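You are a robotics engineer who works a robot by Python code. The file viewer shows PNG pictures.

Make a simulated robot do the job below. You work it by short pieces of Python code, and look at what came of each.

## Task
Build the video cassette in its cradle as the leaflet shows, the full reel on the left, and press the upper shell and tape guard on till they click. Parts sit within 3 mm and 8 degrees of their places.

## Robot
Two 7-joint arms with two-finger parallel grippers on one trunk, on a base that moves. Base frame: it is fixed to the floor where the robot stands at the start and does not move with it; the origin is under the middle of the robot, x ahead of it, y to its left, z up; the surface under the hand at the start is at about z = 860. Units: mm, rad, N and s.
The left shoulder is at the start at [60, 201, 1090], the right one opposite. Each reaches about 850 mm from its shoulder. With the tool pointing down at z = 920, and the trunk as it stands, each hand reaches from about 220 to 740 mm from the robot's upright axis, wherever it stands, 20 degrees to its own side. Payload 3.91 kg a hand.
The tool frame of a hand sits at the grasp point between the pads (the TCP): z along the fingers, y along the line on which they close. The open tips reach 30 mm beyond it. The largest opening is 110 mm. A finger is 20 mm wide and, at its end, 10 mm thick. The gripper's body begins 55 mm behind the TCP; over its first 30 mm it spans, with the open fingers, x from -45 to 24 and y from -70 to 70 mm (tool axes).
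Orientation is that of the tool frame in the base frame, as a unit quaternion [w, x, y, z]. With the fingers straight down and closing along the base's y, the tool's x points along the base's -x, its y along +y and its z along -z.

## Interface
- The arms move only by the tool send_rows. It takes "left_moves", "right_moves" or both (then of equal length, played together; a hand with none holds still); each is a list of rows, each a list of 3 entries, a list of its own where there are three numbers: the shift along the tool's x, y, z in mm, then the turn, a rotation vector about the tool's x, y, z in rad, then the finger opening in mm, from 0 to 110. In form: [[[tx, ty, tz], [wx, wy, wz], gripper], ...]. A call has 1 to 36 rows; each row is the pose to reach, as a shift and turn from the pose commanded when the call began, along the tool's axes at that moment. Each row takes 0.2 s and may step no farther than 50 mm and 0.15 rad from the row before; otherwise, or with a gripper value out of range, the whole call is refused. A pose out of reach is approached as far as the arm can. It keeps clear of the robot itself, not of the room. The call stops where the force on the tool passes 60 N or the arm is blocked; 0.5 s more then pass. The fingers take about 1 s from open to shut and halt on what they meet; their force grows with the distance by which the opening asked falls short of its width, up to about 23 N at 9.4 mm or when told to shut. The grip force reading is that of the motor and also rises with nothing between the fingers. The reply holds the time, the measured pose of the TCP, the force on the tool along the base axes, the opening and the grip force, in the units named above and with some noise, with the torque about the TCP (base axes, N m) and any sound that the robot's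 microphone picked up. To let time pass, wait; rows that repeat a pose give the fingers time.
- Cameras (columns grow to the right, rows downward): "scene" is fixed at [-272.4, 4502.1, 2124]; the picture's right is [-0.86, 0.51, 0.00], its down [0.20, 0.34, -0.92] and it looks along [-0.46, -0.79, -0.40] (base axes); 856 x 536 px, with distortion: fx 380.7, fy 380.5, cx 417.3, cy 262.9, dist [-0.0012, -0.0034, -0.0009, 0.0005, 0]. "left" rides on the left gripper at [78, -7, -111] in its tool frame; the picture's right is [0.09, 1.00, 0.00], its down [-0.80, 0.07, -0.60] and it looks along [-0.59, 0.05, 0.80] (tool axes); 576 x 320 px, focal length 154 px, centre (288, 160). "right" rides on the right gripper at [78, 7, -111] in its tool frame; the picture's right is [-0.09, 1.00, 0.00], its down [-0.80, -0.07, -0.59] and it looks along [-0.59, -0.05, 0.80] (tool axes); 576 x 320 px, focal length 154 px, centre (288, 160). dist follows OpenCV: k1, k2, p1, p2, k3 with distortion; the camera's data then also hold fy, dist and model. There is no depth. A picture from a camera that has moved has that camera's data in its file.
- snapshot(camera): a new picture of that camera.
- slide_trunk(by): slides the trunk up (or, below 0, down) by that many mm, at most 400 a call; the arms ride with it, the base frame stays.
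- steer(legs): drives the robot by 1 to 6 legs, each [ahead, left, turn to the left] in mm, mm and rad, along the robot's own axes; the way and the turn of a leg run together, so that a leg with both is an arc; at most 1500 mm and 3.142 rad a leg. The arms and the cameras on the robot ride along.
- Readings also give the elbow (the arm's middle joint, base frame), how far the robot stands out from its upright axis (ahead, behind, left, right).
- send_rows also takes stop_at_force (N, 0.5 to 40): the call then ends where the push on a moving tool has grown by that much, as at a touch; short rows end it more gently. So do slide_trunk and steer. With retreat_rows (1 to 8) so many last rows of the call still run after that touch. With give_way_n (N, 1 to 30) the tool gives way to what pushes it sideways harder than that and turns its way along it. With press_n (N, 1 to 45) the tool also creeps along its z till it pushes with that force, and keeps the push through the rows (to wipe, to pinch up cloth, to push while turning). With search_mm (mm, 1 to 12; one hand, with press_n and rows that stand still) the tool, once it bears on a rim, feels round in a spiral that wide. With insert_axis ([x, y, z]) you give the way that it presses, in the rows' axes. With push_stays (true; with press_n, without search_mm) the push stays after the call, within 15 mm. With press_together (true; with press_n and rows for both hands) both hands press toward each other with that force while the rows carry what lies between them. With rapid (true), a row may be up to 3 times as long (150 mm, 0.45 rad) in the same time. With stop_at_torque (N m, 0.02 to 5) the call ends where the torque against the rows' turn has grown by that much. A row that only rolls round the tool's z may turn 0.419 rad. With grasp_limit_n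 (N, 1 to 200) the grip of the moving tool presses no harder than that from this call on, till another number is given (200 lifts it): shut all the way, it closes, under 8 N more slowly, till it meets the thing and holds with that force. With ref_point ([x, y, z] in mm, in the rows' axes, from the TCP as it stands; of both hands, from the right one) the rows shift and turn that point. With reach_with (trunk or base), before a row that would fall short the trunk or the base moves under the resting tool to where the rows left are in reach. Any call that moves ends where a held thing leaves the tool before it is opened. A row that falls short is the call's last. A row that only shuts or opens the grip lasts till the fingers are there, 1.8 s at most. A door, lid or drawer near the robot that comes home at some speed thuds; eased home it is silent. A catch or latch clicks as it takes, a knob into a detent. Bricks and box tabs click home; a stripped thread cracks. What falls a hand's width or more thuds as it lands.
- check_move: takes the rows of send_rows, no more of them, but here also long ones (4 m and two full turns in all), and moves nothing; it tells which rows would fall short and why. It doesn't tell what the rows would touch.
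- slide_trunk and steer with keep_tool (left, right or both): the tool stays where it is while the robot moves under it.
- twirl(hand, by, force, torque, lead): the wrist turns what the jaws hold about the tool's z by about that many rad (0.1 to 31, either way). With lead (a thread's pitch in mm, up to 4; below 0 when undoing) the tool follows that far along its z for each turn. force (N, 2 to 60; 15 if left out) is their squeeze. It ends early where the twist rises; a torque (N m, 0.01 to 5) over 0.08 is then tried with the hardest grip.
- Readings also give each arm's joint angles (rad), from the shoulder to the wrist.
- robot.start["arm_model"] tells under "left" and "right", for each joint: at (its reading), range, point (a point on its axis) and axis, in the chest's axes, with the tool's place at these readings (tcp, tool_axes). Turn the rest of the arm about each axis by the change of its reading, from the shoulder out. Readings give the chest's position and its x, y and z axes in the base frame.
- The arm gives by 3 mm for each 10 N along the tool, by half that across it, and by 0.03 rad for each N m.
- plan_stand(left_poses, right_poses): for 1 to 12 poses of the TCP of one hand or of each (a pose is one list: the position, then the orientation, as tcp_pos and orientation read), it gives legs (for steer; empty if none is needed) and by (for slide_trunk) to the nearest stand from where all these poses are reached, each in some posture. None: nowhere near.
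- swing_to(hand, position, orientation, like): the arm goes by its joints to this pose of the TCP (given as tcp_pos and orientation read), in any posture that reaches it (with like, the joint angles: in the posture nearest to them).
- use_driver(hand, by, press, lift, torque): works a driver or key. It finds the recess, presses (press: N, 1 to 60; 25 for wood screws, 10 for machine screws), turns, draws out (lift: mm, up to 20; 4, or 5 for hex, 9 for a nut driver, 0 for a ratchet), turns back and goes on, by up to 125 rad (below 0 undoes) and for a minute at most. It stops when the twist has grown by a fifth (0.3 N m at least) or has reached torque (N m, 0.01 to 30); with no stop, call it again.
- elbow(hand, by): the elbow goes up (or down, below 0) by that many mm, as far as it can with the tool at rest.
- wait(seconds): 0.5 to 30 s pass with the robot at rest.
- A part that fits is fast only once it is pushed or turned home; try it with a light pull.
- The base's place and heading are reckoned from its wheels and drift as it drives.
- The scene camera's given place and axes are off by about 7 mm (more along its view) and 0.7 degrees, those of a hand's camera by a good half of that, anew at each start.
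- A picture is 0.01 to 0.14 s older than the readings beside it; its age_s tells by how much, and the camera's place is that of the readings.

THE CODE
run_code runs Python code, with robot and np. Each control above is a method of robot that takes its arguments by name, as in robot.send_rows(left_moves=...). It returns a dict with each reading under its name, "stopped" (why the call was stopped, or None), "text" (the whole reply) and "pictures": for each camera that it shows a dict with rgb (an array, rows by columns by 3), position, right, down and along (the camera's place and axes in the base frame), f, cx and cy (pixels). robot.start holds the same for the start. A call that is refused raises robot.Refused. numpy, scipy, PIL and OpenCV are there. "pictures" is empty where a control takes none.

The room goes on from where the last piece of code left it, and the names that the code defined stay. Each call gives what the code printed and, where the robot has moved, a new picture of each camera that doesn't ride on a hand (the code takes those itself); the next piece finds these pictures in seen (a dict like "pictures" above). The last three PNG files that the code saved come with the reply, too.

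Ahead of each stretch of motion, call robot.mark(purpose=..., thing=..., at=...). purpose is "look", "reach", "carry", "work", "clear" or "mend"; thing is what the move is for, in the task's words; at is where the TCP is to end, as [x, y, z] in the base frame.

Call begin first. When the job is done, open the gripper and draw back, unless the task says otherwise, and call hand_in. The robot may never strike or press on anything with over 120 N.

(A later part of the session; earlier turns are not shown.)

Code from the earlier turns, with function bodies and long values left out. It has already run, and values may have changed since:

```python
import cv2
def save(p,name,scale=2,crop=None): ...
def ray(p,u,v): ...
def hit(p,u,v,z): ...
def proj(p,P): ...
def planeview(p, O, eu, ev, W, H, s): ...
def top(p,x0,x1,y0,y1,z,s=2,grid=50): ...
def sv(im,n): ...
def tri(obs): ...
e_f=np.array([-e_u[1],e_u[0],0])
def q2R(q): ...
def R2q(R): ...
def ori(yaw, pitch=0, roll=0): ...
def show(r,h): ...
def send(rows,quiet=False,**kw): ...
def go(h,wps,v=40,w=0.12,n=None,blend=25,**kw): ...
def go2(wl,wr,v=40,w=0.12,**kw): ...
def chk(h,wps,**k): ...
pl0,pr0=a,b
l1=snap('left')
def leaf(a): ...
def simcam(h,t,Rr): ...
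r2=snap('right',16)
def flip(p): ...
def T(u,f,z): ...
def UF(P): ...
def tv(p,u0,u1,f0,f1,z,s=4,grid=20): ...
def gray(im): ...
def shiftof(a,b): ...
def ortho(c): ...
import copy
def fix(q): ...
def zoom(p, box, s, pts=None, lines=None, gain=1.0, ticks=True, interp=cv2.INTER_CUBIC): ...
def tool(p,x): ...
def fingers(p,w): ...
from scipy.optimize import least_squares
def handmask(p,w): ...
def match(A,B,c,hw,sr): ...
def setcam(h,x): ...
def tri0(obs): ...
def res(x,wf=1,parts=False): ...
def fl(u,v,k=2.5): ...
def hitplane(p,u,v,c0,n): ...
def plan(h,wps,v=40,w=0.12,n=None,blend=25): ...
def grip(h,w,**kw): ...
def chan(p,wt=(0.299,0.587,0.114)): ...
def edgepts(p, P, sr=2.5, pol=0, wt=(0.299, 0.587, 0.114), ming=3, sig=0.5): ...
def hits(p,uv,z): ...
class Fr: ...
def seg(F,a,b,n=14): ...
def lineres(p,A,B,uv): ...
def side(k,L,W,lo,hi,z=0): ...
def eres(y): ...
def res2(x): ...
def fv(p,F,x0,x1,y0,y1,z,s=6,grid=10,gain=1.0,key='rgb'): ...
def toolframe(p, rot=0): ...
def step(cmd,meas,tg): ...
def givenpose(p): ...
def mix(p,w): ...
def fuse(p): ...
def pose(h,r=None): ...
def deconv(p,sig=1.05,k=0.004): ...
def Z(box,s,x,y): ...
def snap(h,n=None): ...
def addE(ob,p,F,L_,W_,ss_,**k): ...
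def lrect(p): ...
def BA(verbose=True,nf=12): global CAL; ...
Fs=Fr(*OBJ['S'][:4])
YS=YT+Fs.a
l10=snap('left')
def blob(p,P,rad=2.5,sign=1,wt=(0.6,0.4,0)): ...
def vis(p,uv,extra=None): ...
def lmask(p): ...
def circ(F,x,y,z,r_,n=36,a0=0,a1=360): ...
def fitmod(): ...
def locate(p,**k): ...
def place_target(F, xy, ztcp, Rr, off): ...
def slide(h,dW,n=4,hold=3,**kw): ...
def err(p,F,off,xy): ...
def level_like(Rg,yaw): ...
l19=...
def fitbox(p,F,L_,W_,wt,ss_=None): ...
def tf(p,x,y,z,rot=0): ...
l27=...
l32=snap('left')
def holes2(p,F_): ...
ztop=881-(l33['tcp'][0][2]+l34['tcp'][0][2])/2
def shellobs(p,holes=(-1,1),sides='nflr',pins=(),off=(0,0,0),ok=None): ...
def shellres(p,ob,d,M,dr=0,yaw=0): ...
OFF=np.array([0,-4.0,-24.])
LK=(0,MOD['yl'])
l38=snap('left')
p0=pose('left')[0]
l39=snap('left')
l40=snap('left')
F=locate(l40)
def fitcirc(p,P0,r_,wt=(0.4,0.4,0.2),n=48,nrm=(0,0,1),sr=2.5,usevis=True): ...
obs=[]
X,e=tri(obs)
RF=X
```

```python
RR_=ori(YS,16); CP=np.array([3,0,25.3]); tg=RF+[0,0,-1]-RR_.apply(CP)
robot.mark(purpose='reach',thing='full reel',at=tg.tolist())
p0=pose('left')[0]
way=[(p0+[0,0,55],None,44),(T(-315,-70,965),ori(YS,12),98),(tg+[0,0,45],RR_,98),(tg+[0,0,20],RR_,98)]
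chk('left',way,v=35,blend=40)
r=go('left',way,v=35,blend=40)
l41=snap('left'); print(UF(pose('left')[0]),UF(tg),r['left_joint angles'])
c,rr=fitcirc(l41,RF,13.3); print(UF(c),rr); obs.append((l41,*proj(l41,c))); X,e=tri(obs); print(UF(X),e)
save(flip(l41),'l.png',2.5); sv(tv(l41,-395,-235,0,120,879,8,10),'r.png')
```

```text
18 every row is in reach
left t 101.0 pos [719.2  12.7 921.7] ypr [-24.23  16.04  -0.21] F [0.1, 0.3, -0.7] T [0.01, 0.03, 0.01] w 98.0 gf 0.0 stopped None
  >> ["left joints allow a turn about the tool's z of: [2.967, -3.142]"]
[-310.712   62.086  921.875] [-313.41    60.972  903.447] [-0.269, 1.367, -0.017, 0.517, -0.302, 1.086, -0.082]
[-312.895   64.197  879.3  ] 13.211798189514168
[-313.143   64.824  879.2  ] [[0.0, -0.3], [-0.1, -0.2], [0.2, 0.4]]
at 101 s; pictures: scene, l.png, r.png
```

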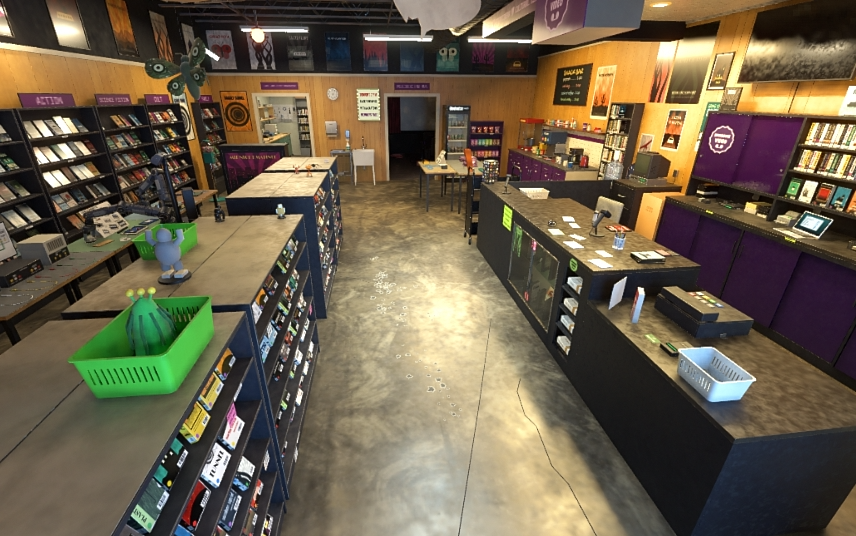

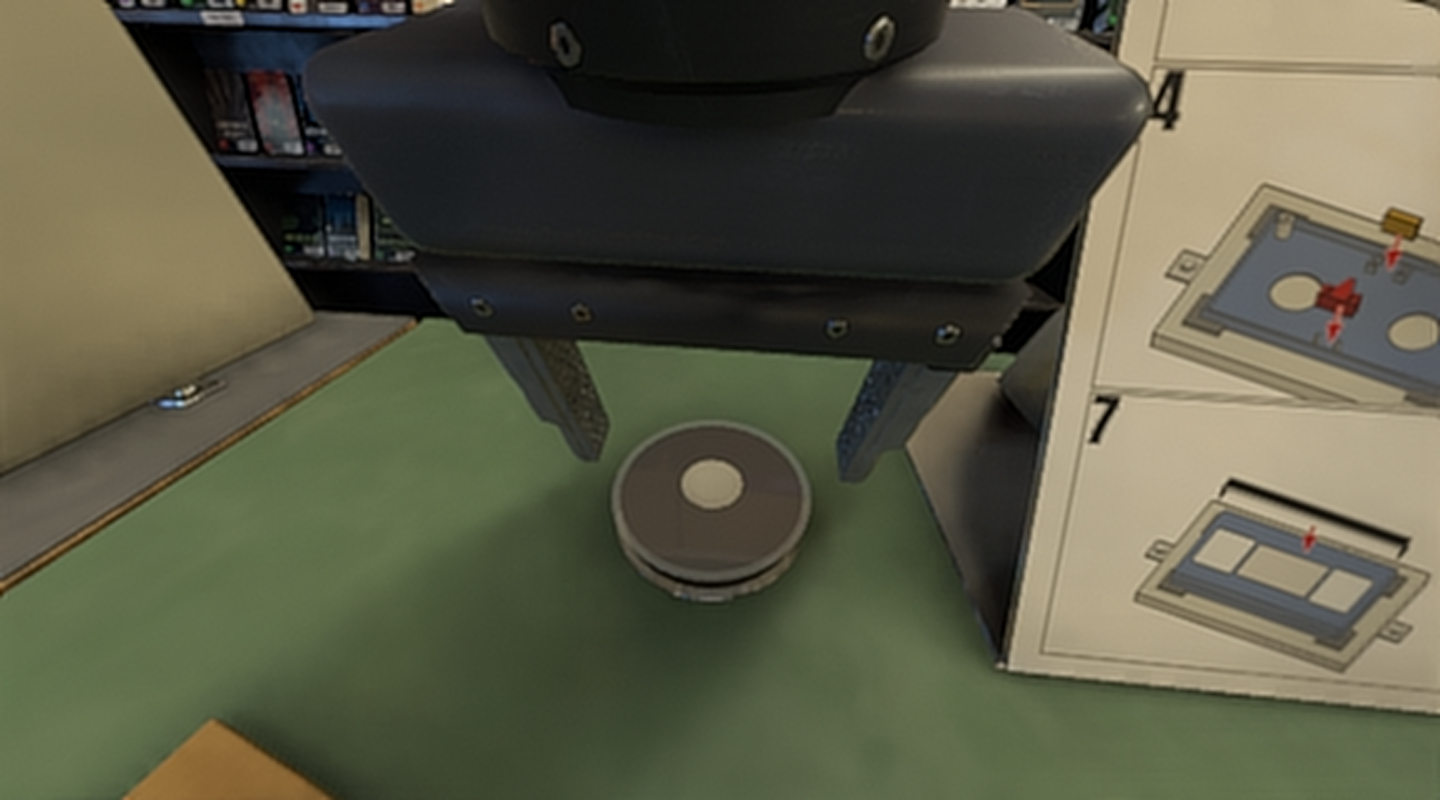

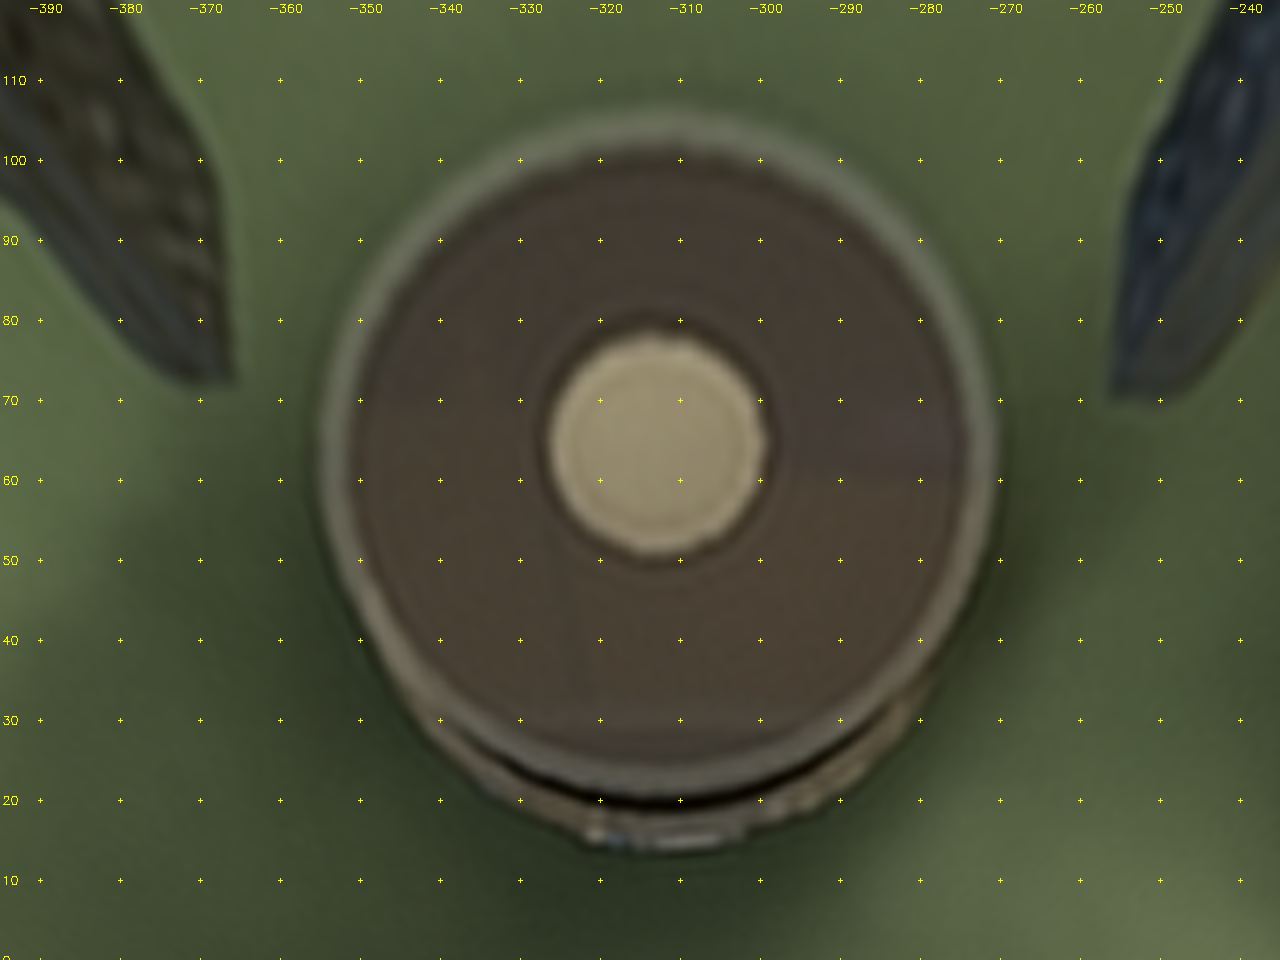

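```python
RF=T(-313,64.4,879.2); tg=RF+[0,0,-1.5]-RR_.apply([3,0,25.3])
r=go('left',[(tg,None,98)],v=6)
l42=snap('left'); print(UF(pose('left')[0]),UF(tg)); c,rr=fitcirc(l42,RF,13.3); print(UF(c),rr,l42['tcp'][1].inv().apply(c-l42['tcp'][0]))
r=grip('left',0,grasp_limit_n=15)
l43=snap('left'); c,rr=fitcirc(l43,RF,13.3); HUB=l43['tcp'][1].inv().apply(c-l43['tcp'][0]); print(UF(c),rr,HUB)
sv(tv(l43,-395,-235,0,120,879,8,10),'r.png')
```

```text
left t 102.4 pos [718.9  15.7 901.9] ypr [-24.23  16.04  -0.21] F [0.6, -0.9, 0.5] T [-0.02, 0.04, -0.03] w 98.0 gf 0.0 stopped None
  >> ["left joints allow a turn about the tool's z of: [2.967, -3.316]"]
[-313.602   60.659  902.603] [-313.057   60.311  902.847]
[-313.201   64.813  879.2  ] 13.307694135754401 [ 2.473 -0.221 23.642]
left t 103.7 pos [718.4  16.1 902.2] ypr [-23.99  16.    -0.13] F [0.1, -0.4, 0.1] T [-0.02, -0.04, 0.01] w 85.4 gf 12.9 stopped None
  >> ["left joints allow a turn about the tool's z of: [2.967, -3.316]"]
[-314.571   64.168  879.2  ] 13.266316139771673 [ 2.547  0.001 24.09 ]
at 104 s; pictures: scene, r.png
```

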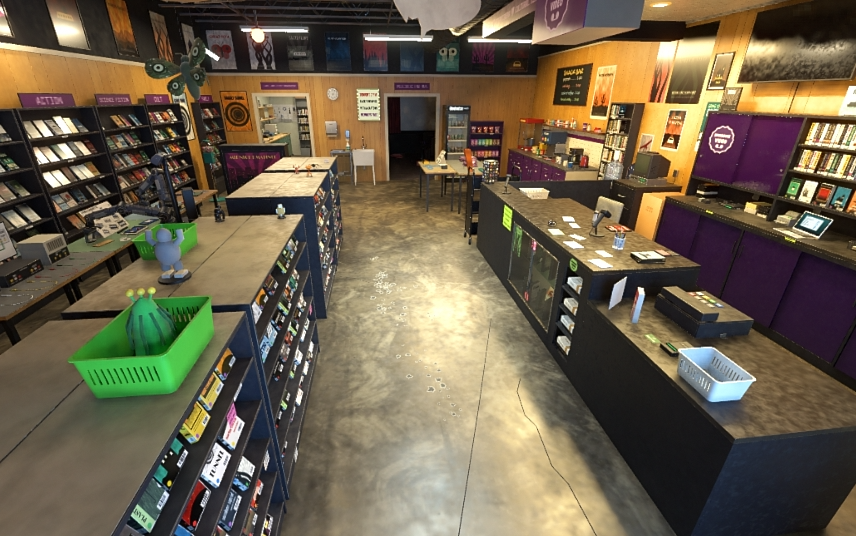

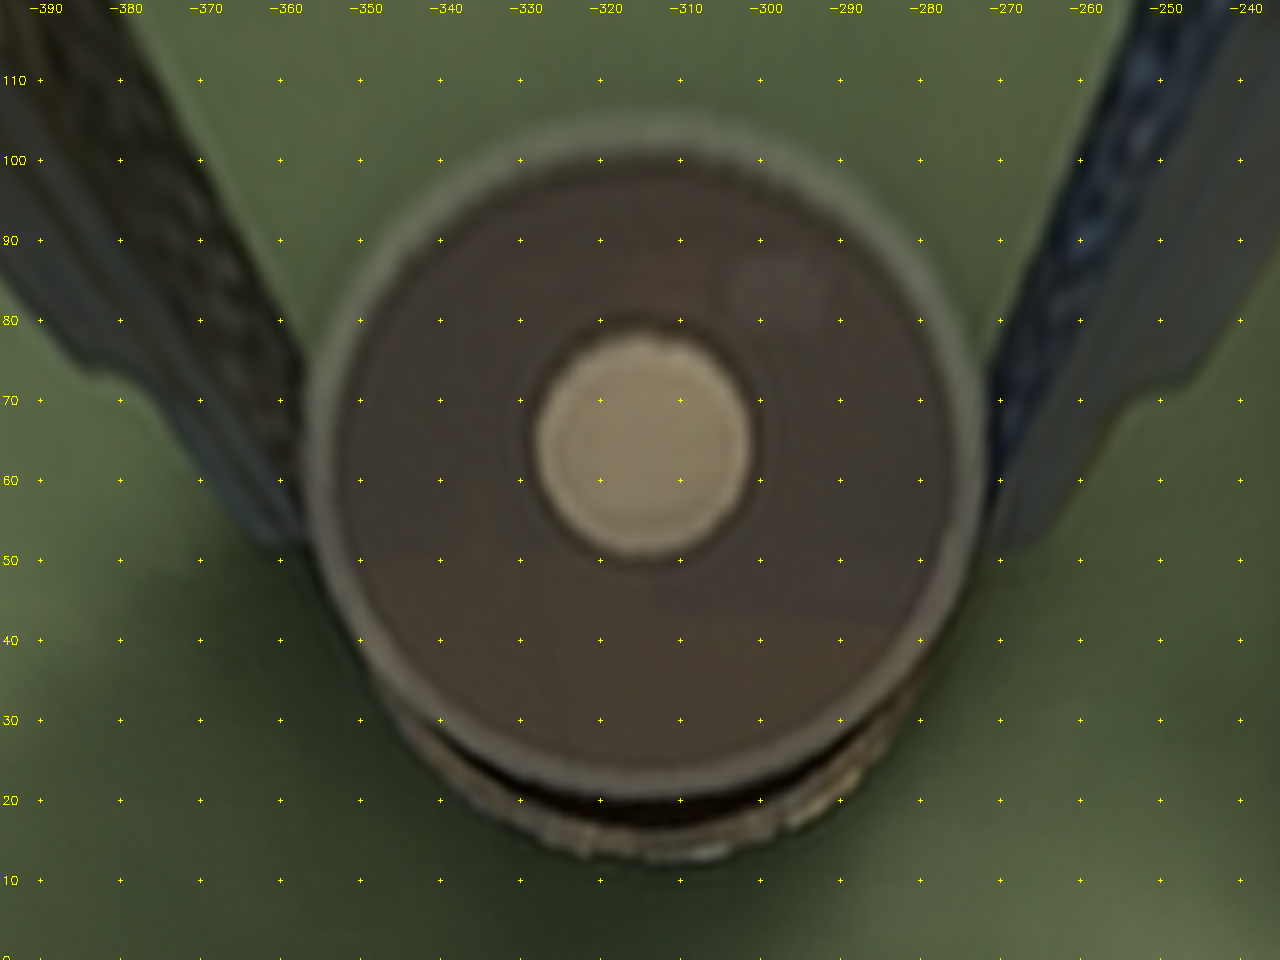

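```python
HUB=np.array([2.5,0,23.9]); RG=level_like(pose('left')[1],YS); p0=pose('left')[0]
Fs_now=copy.copy(Fs); Fs_now.o=Fs(0.5,1.3,0)
tgt=Fs_now(-45,-1.6,33)-RG.apply(HUB)
robot.mark(purpose='carry',thing='full reel',at=(tgt-[0,0,25]).tolist())
r=go('left',[(p0+[0,0,50]-e_f*5,RG,0),(T(-300,-110,975),RG,0),(tgt+[0,0,35],RG,0),(tgt,RG,0)],v=28,blend=40)
l44=snap('left')
def notreel(p,P,r_=50):
    hull=cv2.convexHull(proj(p,np.r_[circ(Fs,0,0,2,r_),circ(Fs,0,0,-20,r_)]-Fs.o+P).astype(np.float32))
    return lambda uv: np.array([cv2.pointPolygonTest(hull,(float(a),float(b)),False)<0 for a,b in np.reshape(uv,(-1,2))],bool)
F=locate(l44,holes=(1,),ok=notreel(l44,tool(l44,HUB)))
c,rr=fitcirc(l44,tool(l44,HUB),13.3); print('hub',F.inv(c),rr,l44['tcp'][1].inv().apply(c-l44['tcp'][0]))
save(flip(l44),'l.png',2.5); sv(fv(l44,F,-110,110,-75,65,0,7,gain=1.4),'s.png')
```

```text
left t 108.2 pos [ 400.4 -114.2  941.6] ypr [-23.99  16.    -0.13] F [-0.3, -0.8, -1.4] T [-0.04, -0.03, 0.02] w 85.4 gf 13.2 stopped None
  >> ["left joints allow a turn about the tool's z of: [4.189, -3.491]"]
locate d [-1.102 -1.238  1.481 -0.134 -0.107] cost 8.6 [('h', 1), ('b', 'n'), ('e', 'r')] tcp in shell [-44.894  -5.88   58.362]
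hub [-44.78   -1.854  34.701] 13.185824617402588 [ 2.662 -0.05  23.854]
at 108 s; pictures: scene, l.png, s.png
```

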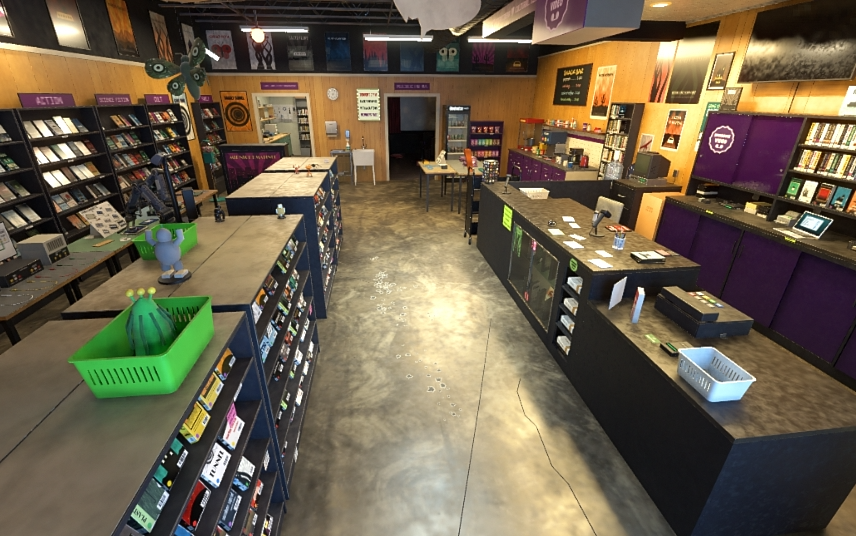

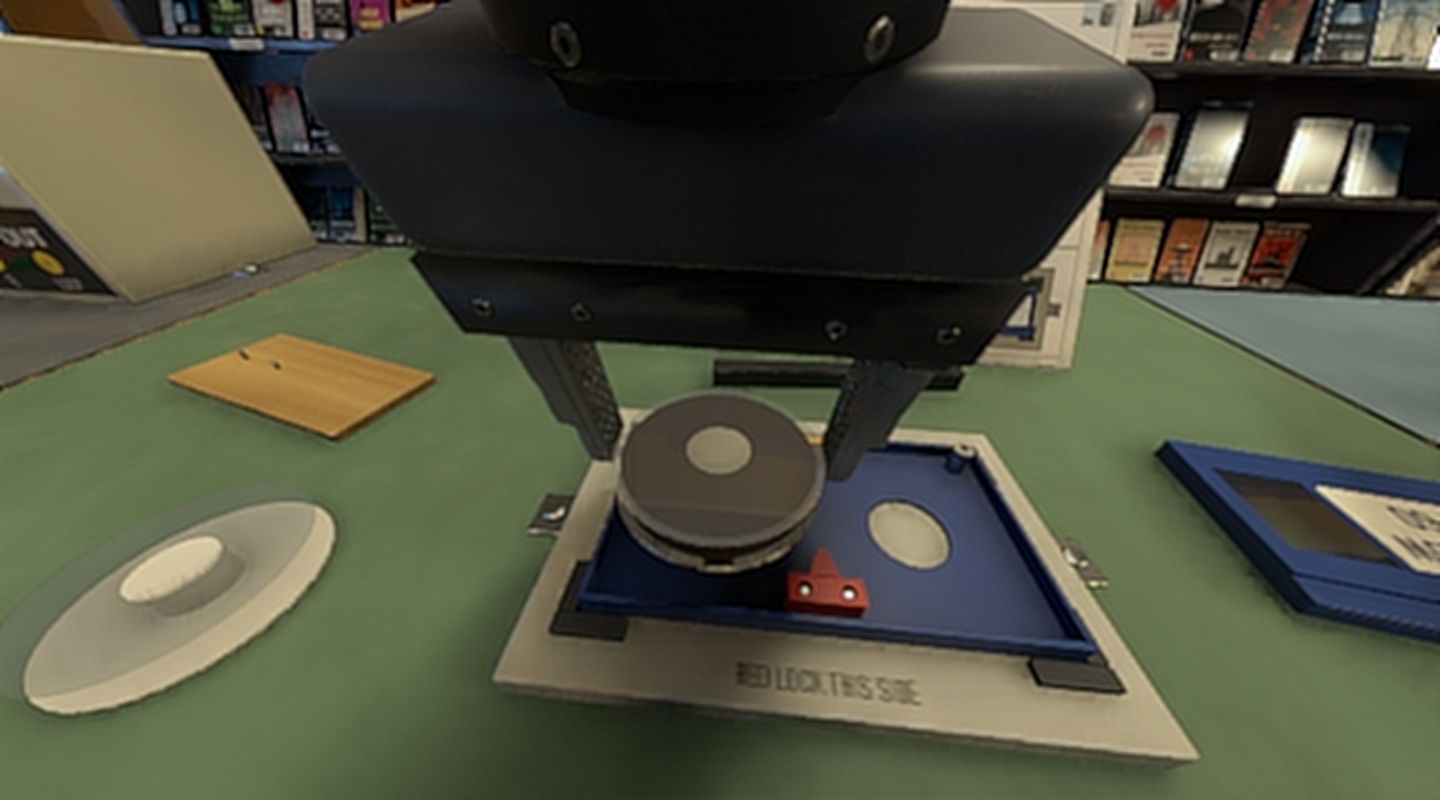

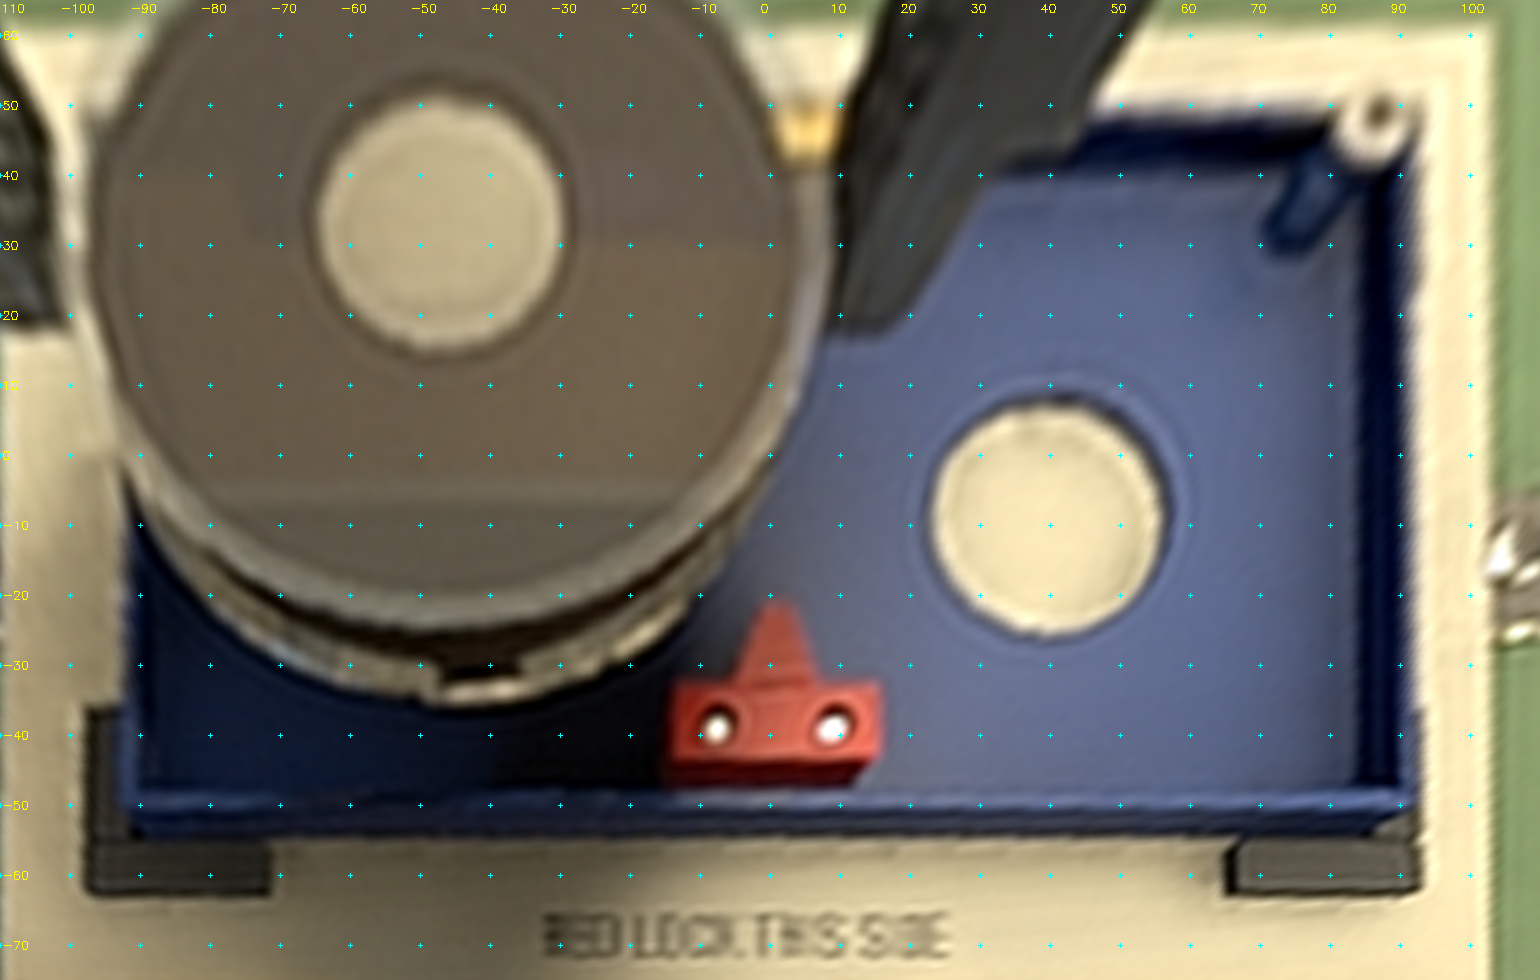

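```python
p0=pose('left')[0]
r=go('left',[(p0+[0,0,-29],None,0)],v=2.5,stop_at_force=3)
l45=snap('left'); F=locate(l45,holes=(1,),ok=notreel(l45,tool(l45,HUB)))
c,rr=fitcirc(l45,tool(l45,HUB),13.3); print('hub',F.inv(c),rr,l45['tcp'][1].inv().apply(c-l45['tcp'][0]))
sv(fv(l45,F,-110,110,-75,65,8,7,gain=1.4),'s.png')
```

```text
left t 111.2 pos [ 401.3 -114.1  917.7] ypr [-23.99  16.    -0.13] F [-0.5, 0.4, -1.6] T [-0.01, -0.04, -0.02] w 85.4 gf 13.2 stopped stopped in row 13 (left hand): the force on the tool changed by as much as was asked; the commanded pose now lies on the row's line, as far along as the tool got
  >> ["left joints allow a turn about the tool's z of: [4.189, -3.491]", "stopped in row 13 (left hand): the force on the tool changed by as much as was asked; the commanded pose now lies on the row's line, as far along as the tool got"]
locate d [-0.638 -2.269  1.251 -0.229 -0.096] cost 11.8 [('h', 1), ('b', 'n'), ('e', 'r')] tcp in shell [-45.578  -6.168  34.389]
hub [-45.481  -2.121  10.729] 13.177145330675403 [ 2.652 -0.06  23.856]
at 111 s; pictures: scene, s.png
```

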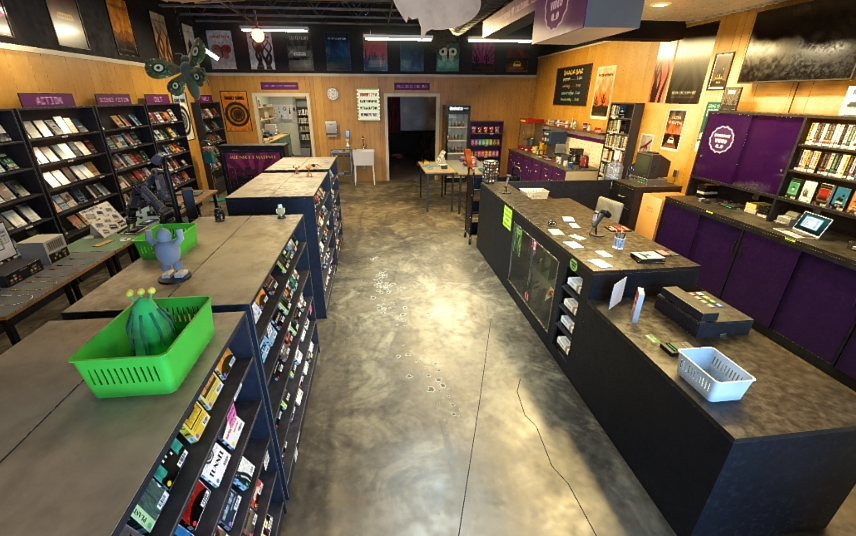

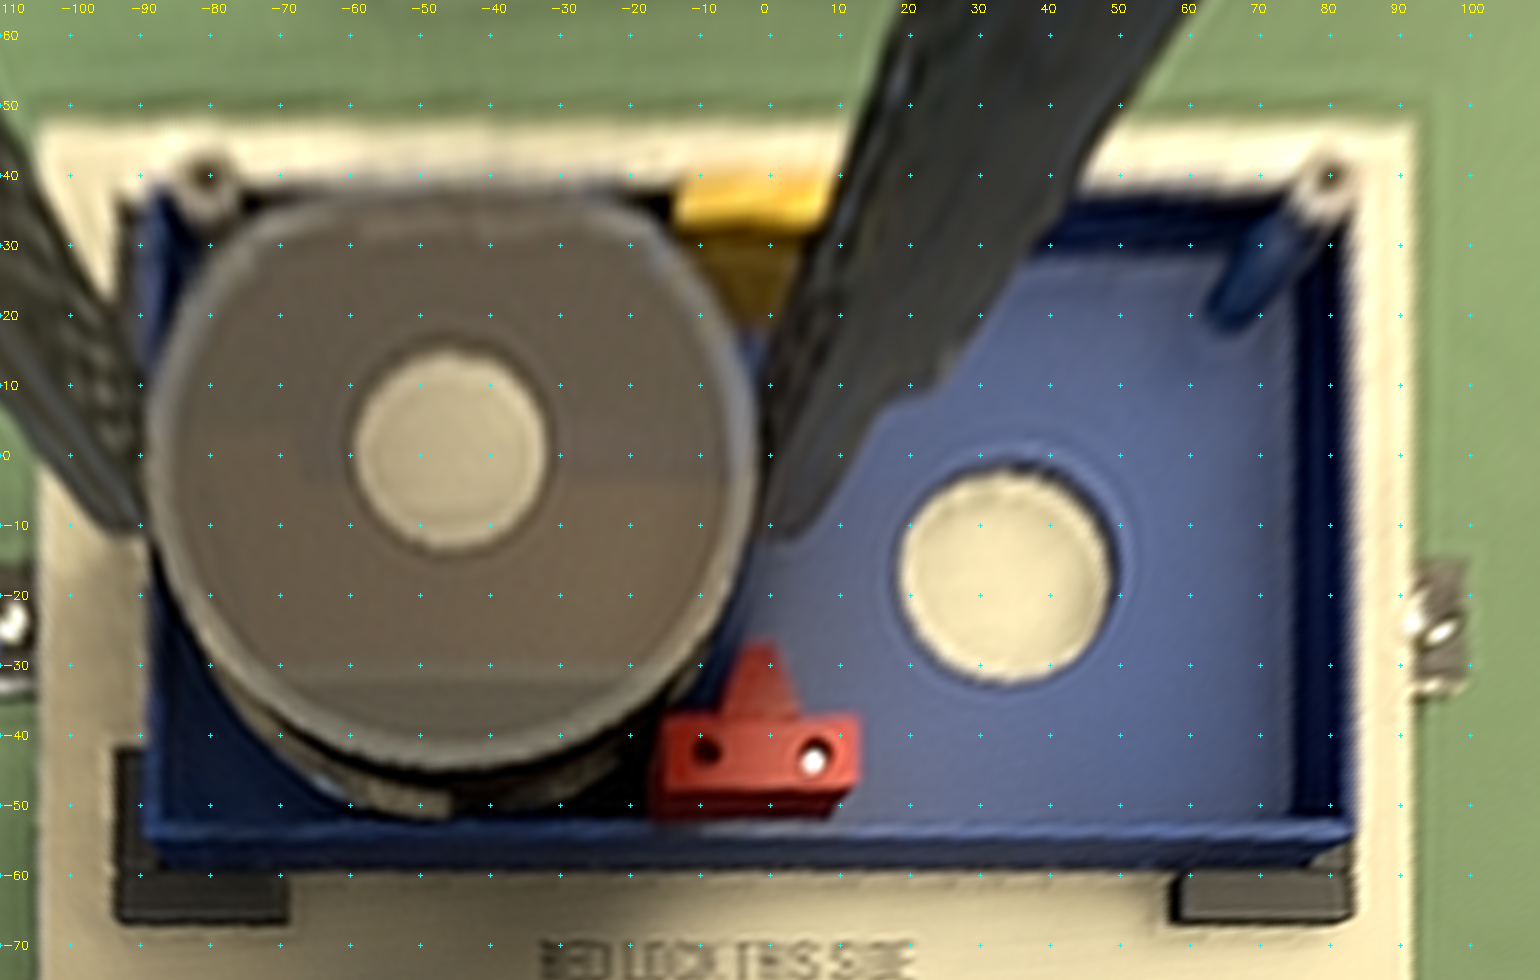

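```python
robot.mark(purpose='clear',thing='full reel',at=(pose('left')[0]+[0,0,50]).tolist())
r=grip('left',98)
l46=snap('left'); F=locate(l46,holes=(1,),ok=notreel(l46,tool(l46,HUB)))
c,rr=fitcirc(l46,tool(l46,HUB)-[0,0,1],13.3); print('hub',F.inv(c),rr)
sv(fv(l46,F,-110,110,-75,65,8,7,gain=1.4),'s.png')
obs=[]
for p in (l10,l44,l1,l19,l27):
    try: c,rr=fitcirc(p,T(-281.5,-223,879.3),13.3,wt=(0.5,0.5,0)); print(UF(c),rr); obs.append((p,*proj(p,c)))
    except Exception as ex: print('none')
X,e=tri(obs); print(UF(X),e)
```

```text
left t 112.0 pos [ 401.5 -114.6  918. ] ypr [-23.98  15.89  -0.15] F [0.5, 0.2, -0.1] T [-0.03, -0.02, -0.02] w 98.4 gf 0.0 stopped None
  >> ["left joints allow a turn about the tool's z of: [4.189, -3.491]"]
locate d [-1.03  -2.591  0.765 -0.248 -0.107] cost 9.3 [('h', 1), ('b', 'n'), ('e', 'r')] tcp in shell [-45.326  -5.886  34.703]
hub [-45.441  -3.524  10.038] 13.137850652269266
[-281.875 -222.838  879.3  ] 13.296136257007388
[-282.017 -224.295  879.3  ] 13.294767344369498
[-284.227 -224.276  879.3  ] 13.102419811746344
[-281.5 -223.   879.3] 13.3
[-283.723 -223.461  879.3  ] 13.266358883508783
[-284.577 -223.383  877.7  ] [[1.3, -0.4], [-0.1, 0.3], [-0.1, 0.1], [0.3, -0.3], [-1.8, 0.0]]
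at 112 s; pictures: scene, s.png
```

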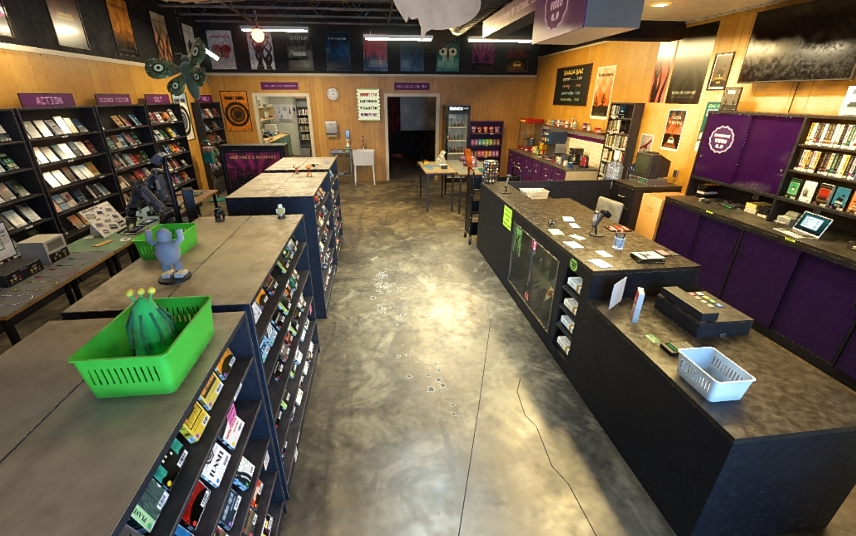

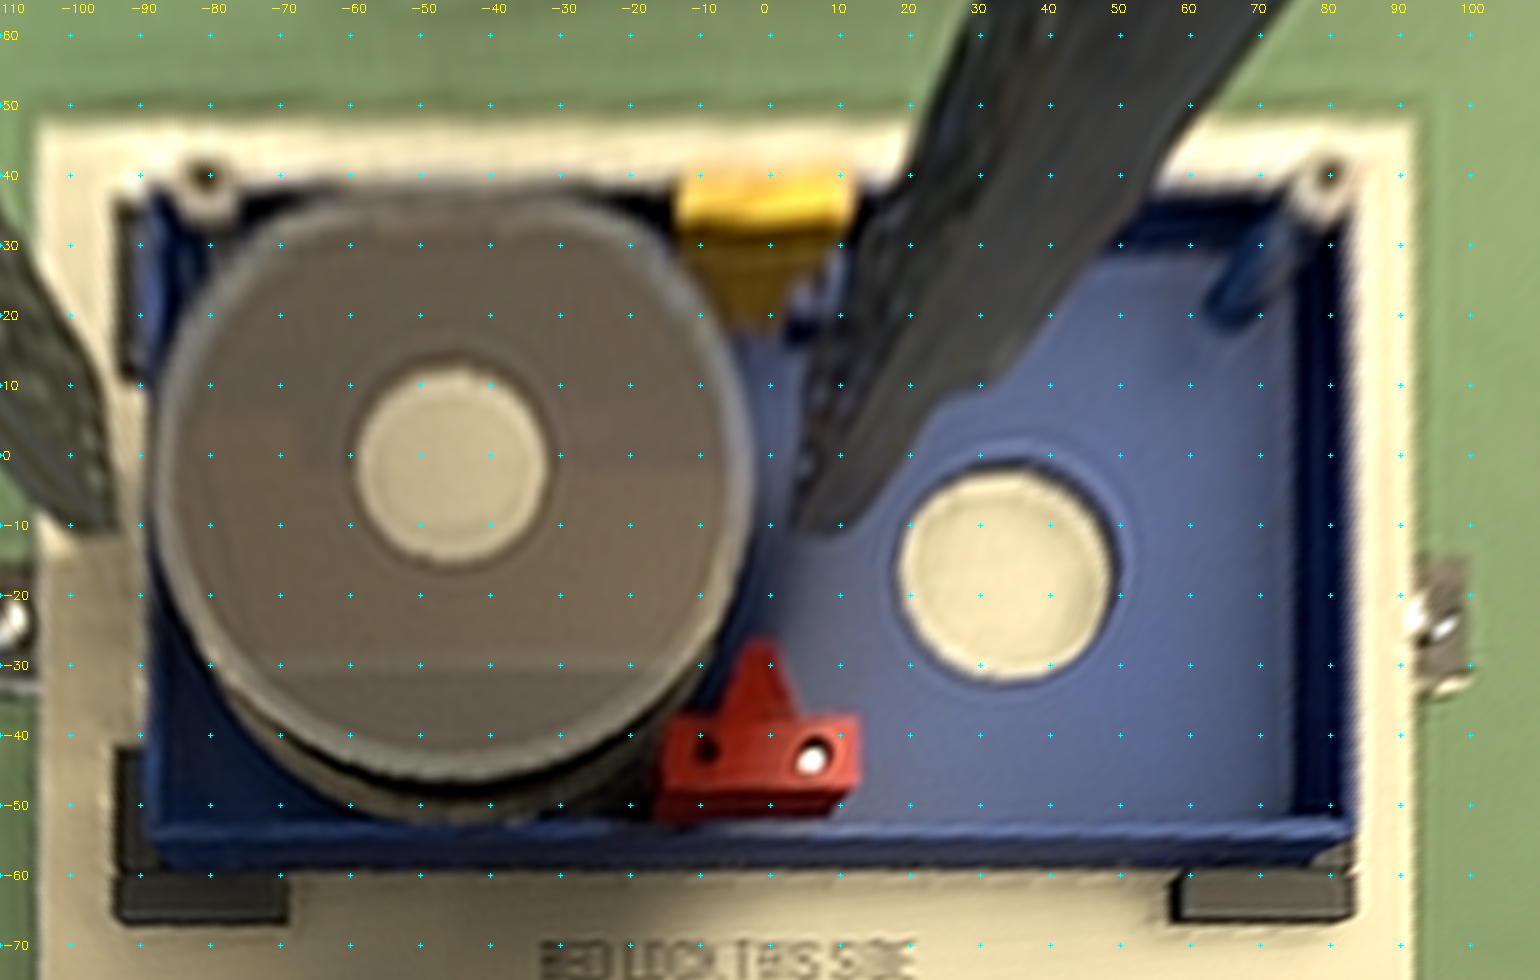

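```python
RE=T(-282.8,-223.6,879.2); RE_=ori(YS-90); p0=pose('left')[0]
robot.mark(purpose='reach',thing='empty reel',at=(RE+[0,0,24]).tolist())
way=[(p0+[0,0,50],None,98),(RE+[0,0,80],RE_,98),(RE+[0,0,45],RE_,98)]
chk('left',way,v=30,blend=30)
r=go('left',way,v=30,blend=30)
l47=snap('left'); print(UF(pose('left')[0]))
c,rr=fitcirc(l47,RE,13.3,wt=(0.5,0.5,0)); print(UF(c),rr); X,e=tri(obs[:3]+[obs[4],(l47,*proj(l47,c))]); print(UF(X),e)
save(flip(l47),'l.png',2.5); sv(tv(l47,-350,-220,-290,-160,879,7,10),'r.png')
```

```text
19 every row is in reach
left t 116.2 pos [444.8  98.7 920.8] ypr [-113.67    0.1    -0.06] F [-0.1, -0.2, -0.8] T [-0.01, 0.04, 0.0] w 98.4 gf 0.0 stopped None
  >> ["left joints allow a turn about the tool's z of: [2.094, -5.585]"]
[-283.296 -224.394  922.474]
[-285.452 -223.739  879.2  ] 12.98497462128199
[-284.538 -223.475  877.7  ] [[1.4, -0.6], [0.0, 0.1], [-0.0, 0.1], [-1.6, -0.1], [0.2, 0.1]]
at 116 s; pictures: scene, l.png, r.png
```

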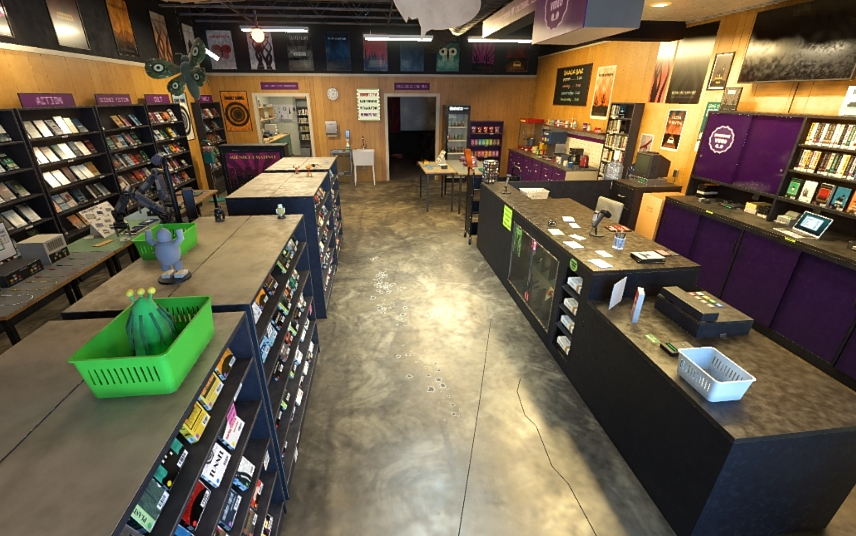

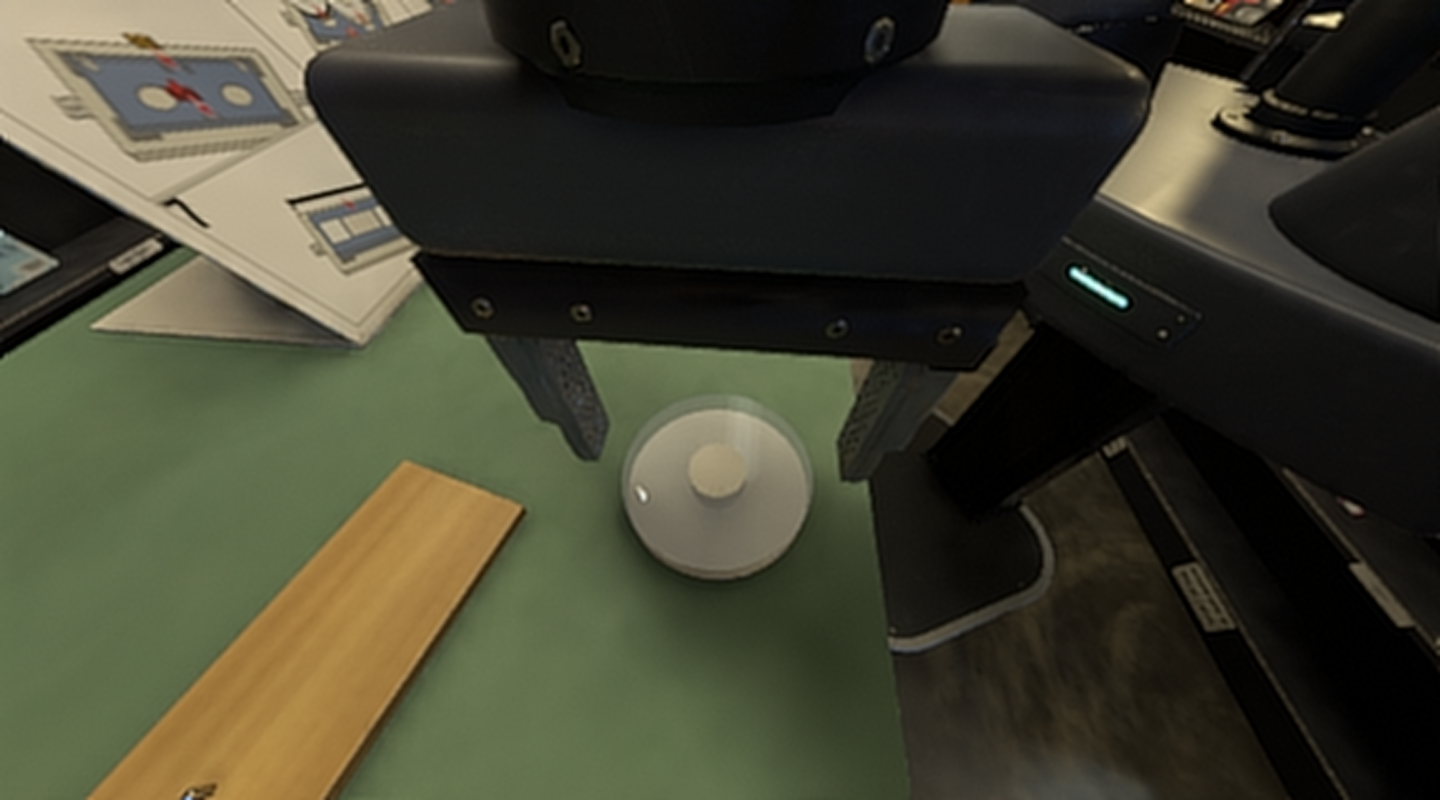

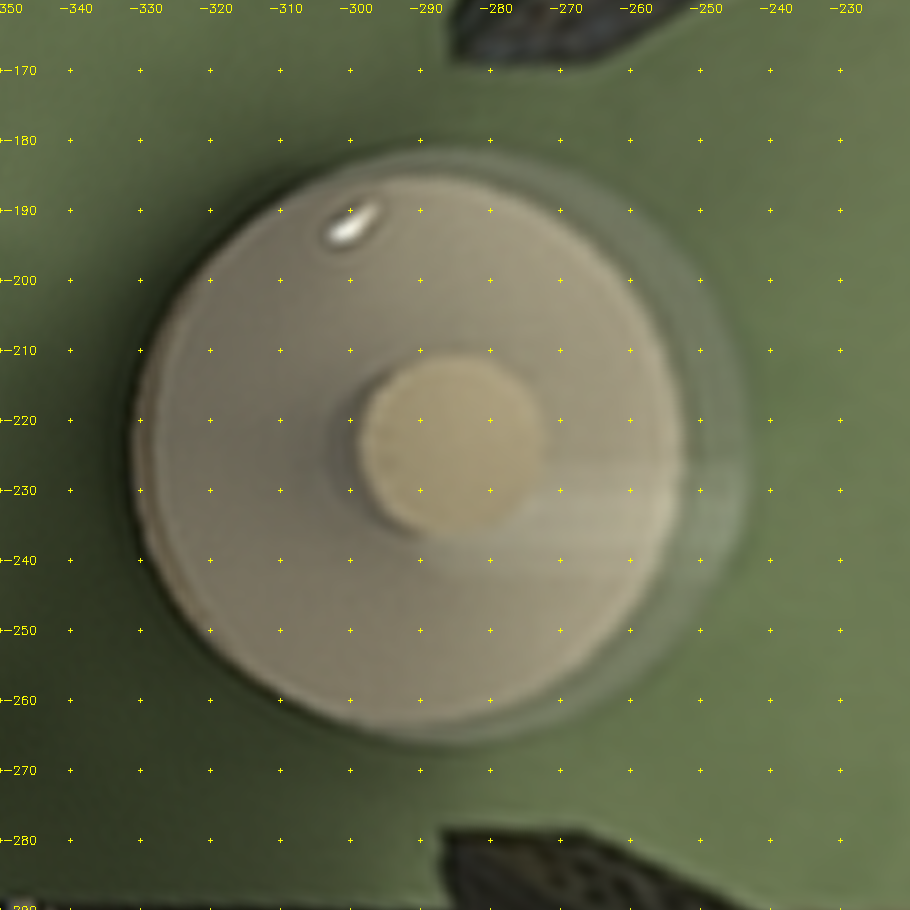

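```python
RE=T(-284.8,-223.7,878.2)
r=go('left',[(RE+[0,0,24],None,98)],v=6)
l48=snap('left'); print(UF(pose('left')[0])); c,rr=fitcirc(l48,RE,13.2,wt=(0.5,0.5,-0.6)); print(UF(c),rr,l48['tcp'][1].inv().apply(c-l48['tcp'][0]))
r=grip('left',0,grasp_limit_n=14)
l49=snap('left'); c,rr=fitcirc(l49,RE,13.2,wt=(0.5,0.5,-0.6)); HUB=l49['tcp'][1].inv().apply(c-l49['tcp'][0]); print(UF(c),rr,HUB)
if 83<r['left_gripper_width']<88:
    RG=level_like(pose('left')[1],YS-90); p0=pose('left')[0]
    tgt=Fs_now(45,-1.3,35)-RG.apply(HUB)
    robot.mark(purpose='carry',thing='empty reel',at=(tgt-[0,0,26]).tolist())
    r=go('left',[(p0+[0,0,65],RG,0),(tgt+[0,0,30],RG,0),(tgt,RG,0)],v=28,blend=30)
    l50=snap('left'); print(Fs_now.inv(tool(l50,HUB)))
    save(flip(l50),'l.png',2.5); sv(fv(l50,Fs_now,-80,140,-70,70,0,7,gain=1.4),'s.png')
```

```text
left t 117.7 pos [444.4  99.1 902.9] ypr [-113.67    0.06    0.1 ] F [1.0, 0.3, -0.9] T [0.01, -0.01, 0.03] w 98.4 gf 0.0 stopped None
  >> ["left joints allow a turn about the tool's z of: [2.094, -5.585]"]
[-283.6 -224.7  903.4]
[-284.328 -224.536  878.2  ] 12.963707321469395 [ 0.758  0.108 25.199]
left t 119.2 pos [445.5 100.6 902.2] ypr [-113.67    0.1    -0.06] F [0.1, 0.2, 0.0] T [0.02, 0.0, -0.02] w 85.0 gf 12.9 stopped None
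  >> ["left joints allow a turn about the tool's z of: [2.094, -5.585]"]
[-285.756 -224.503  878.2  ] 12.587838111106564 [ 1.401  0.193 24.838]
left t 123.0 pos [ 368.7 -200.1  945.1] ypr [-113.67    0.1    -0.06] F [0.7, 0.3, -0.1] T [0.04, 0.01, -0.01] w 85.0 gf 13.1 stopped None
  >> ["left joints allow a turn about the tool's z of: [2.618, -4.712]"]
[45.606  0.44  35.046]
at 123 s; pictures: scene, l.png, s.png
```

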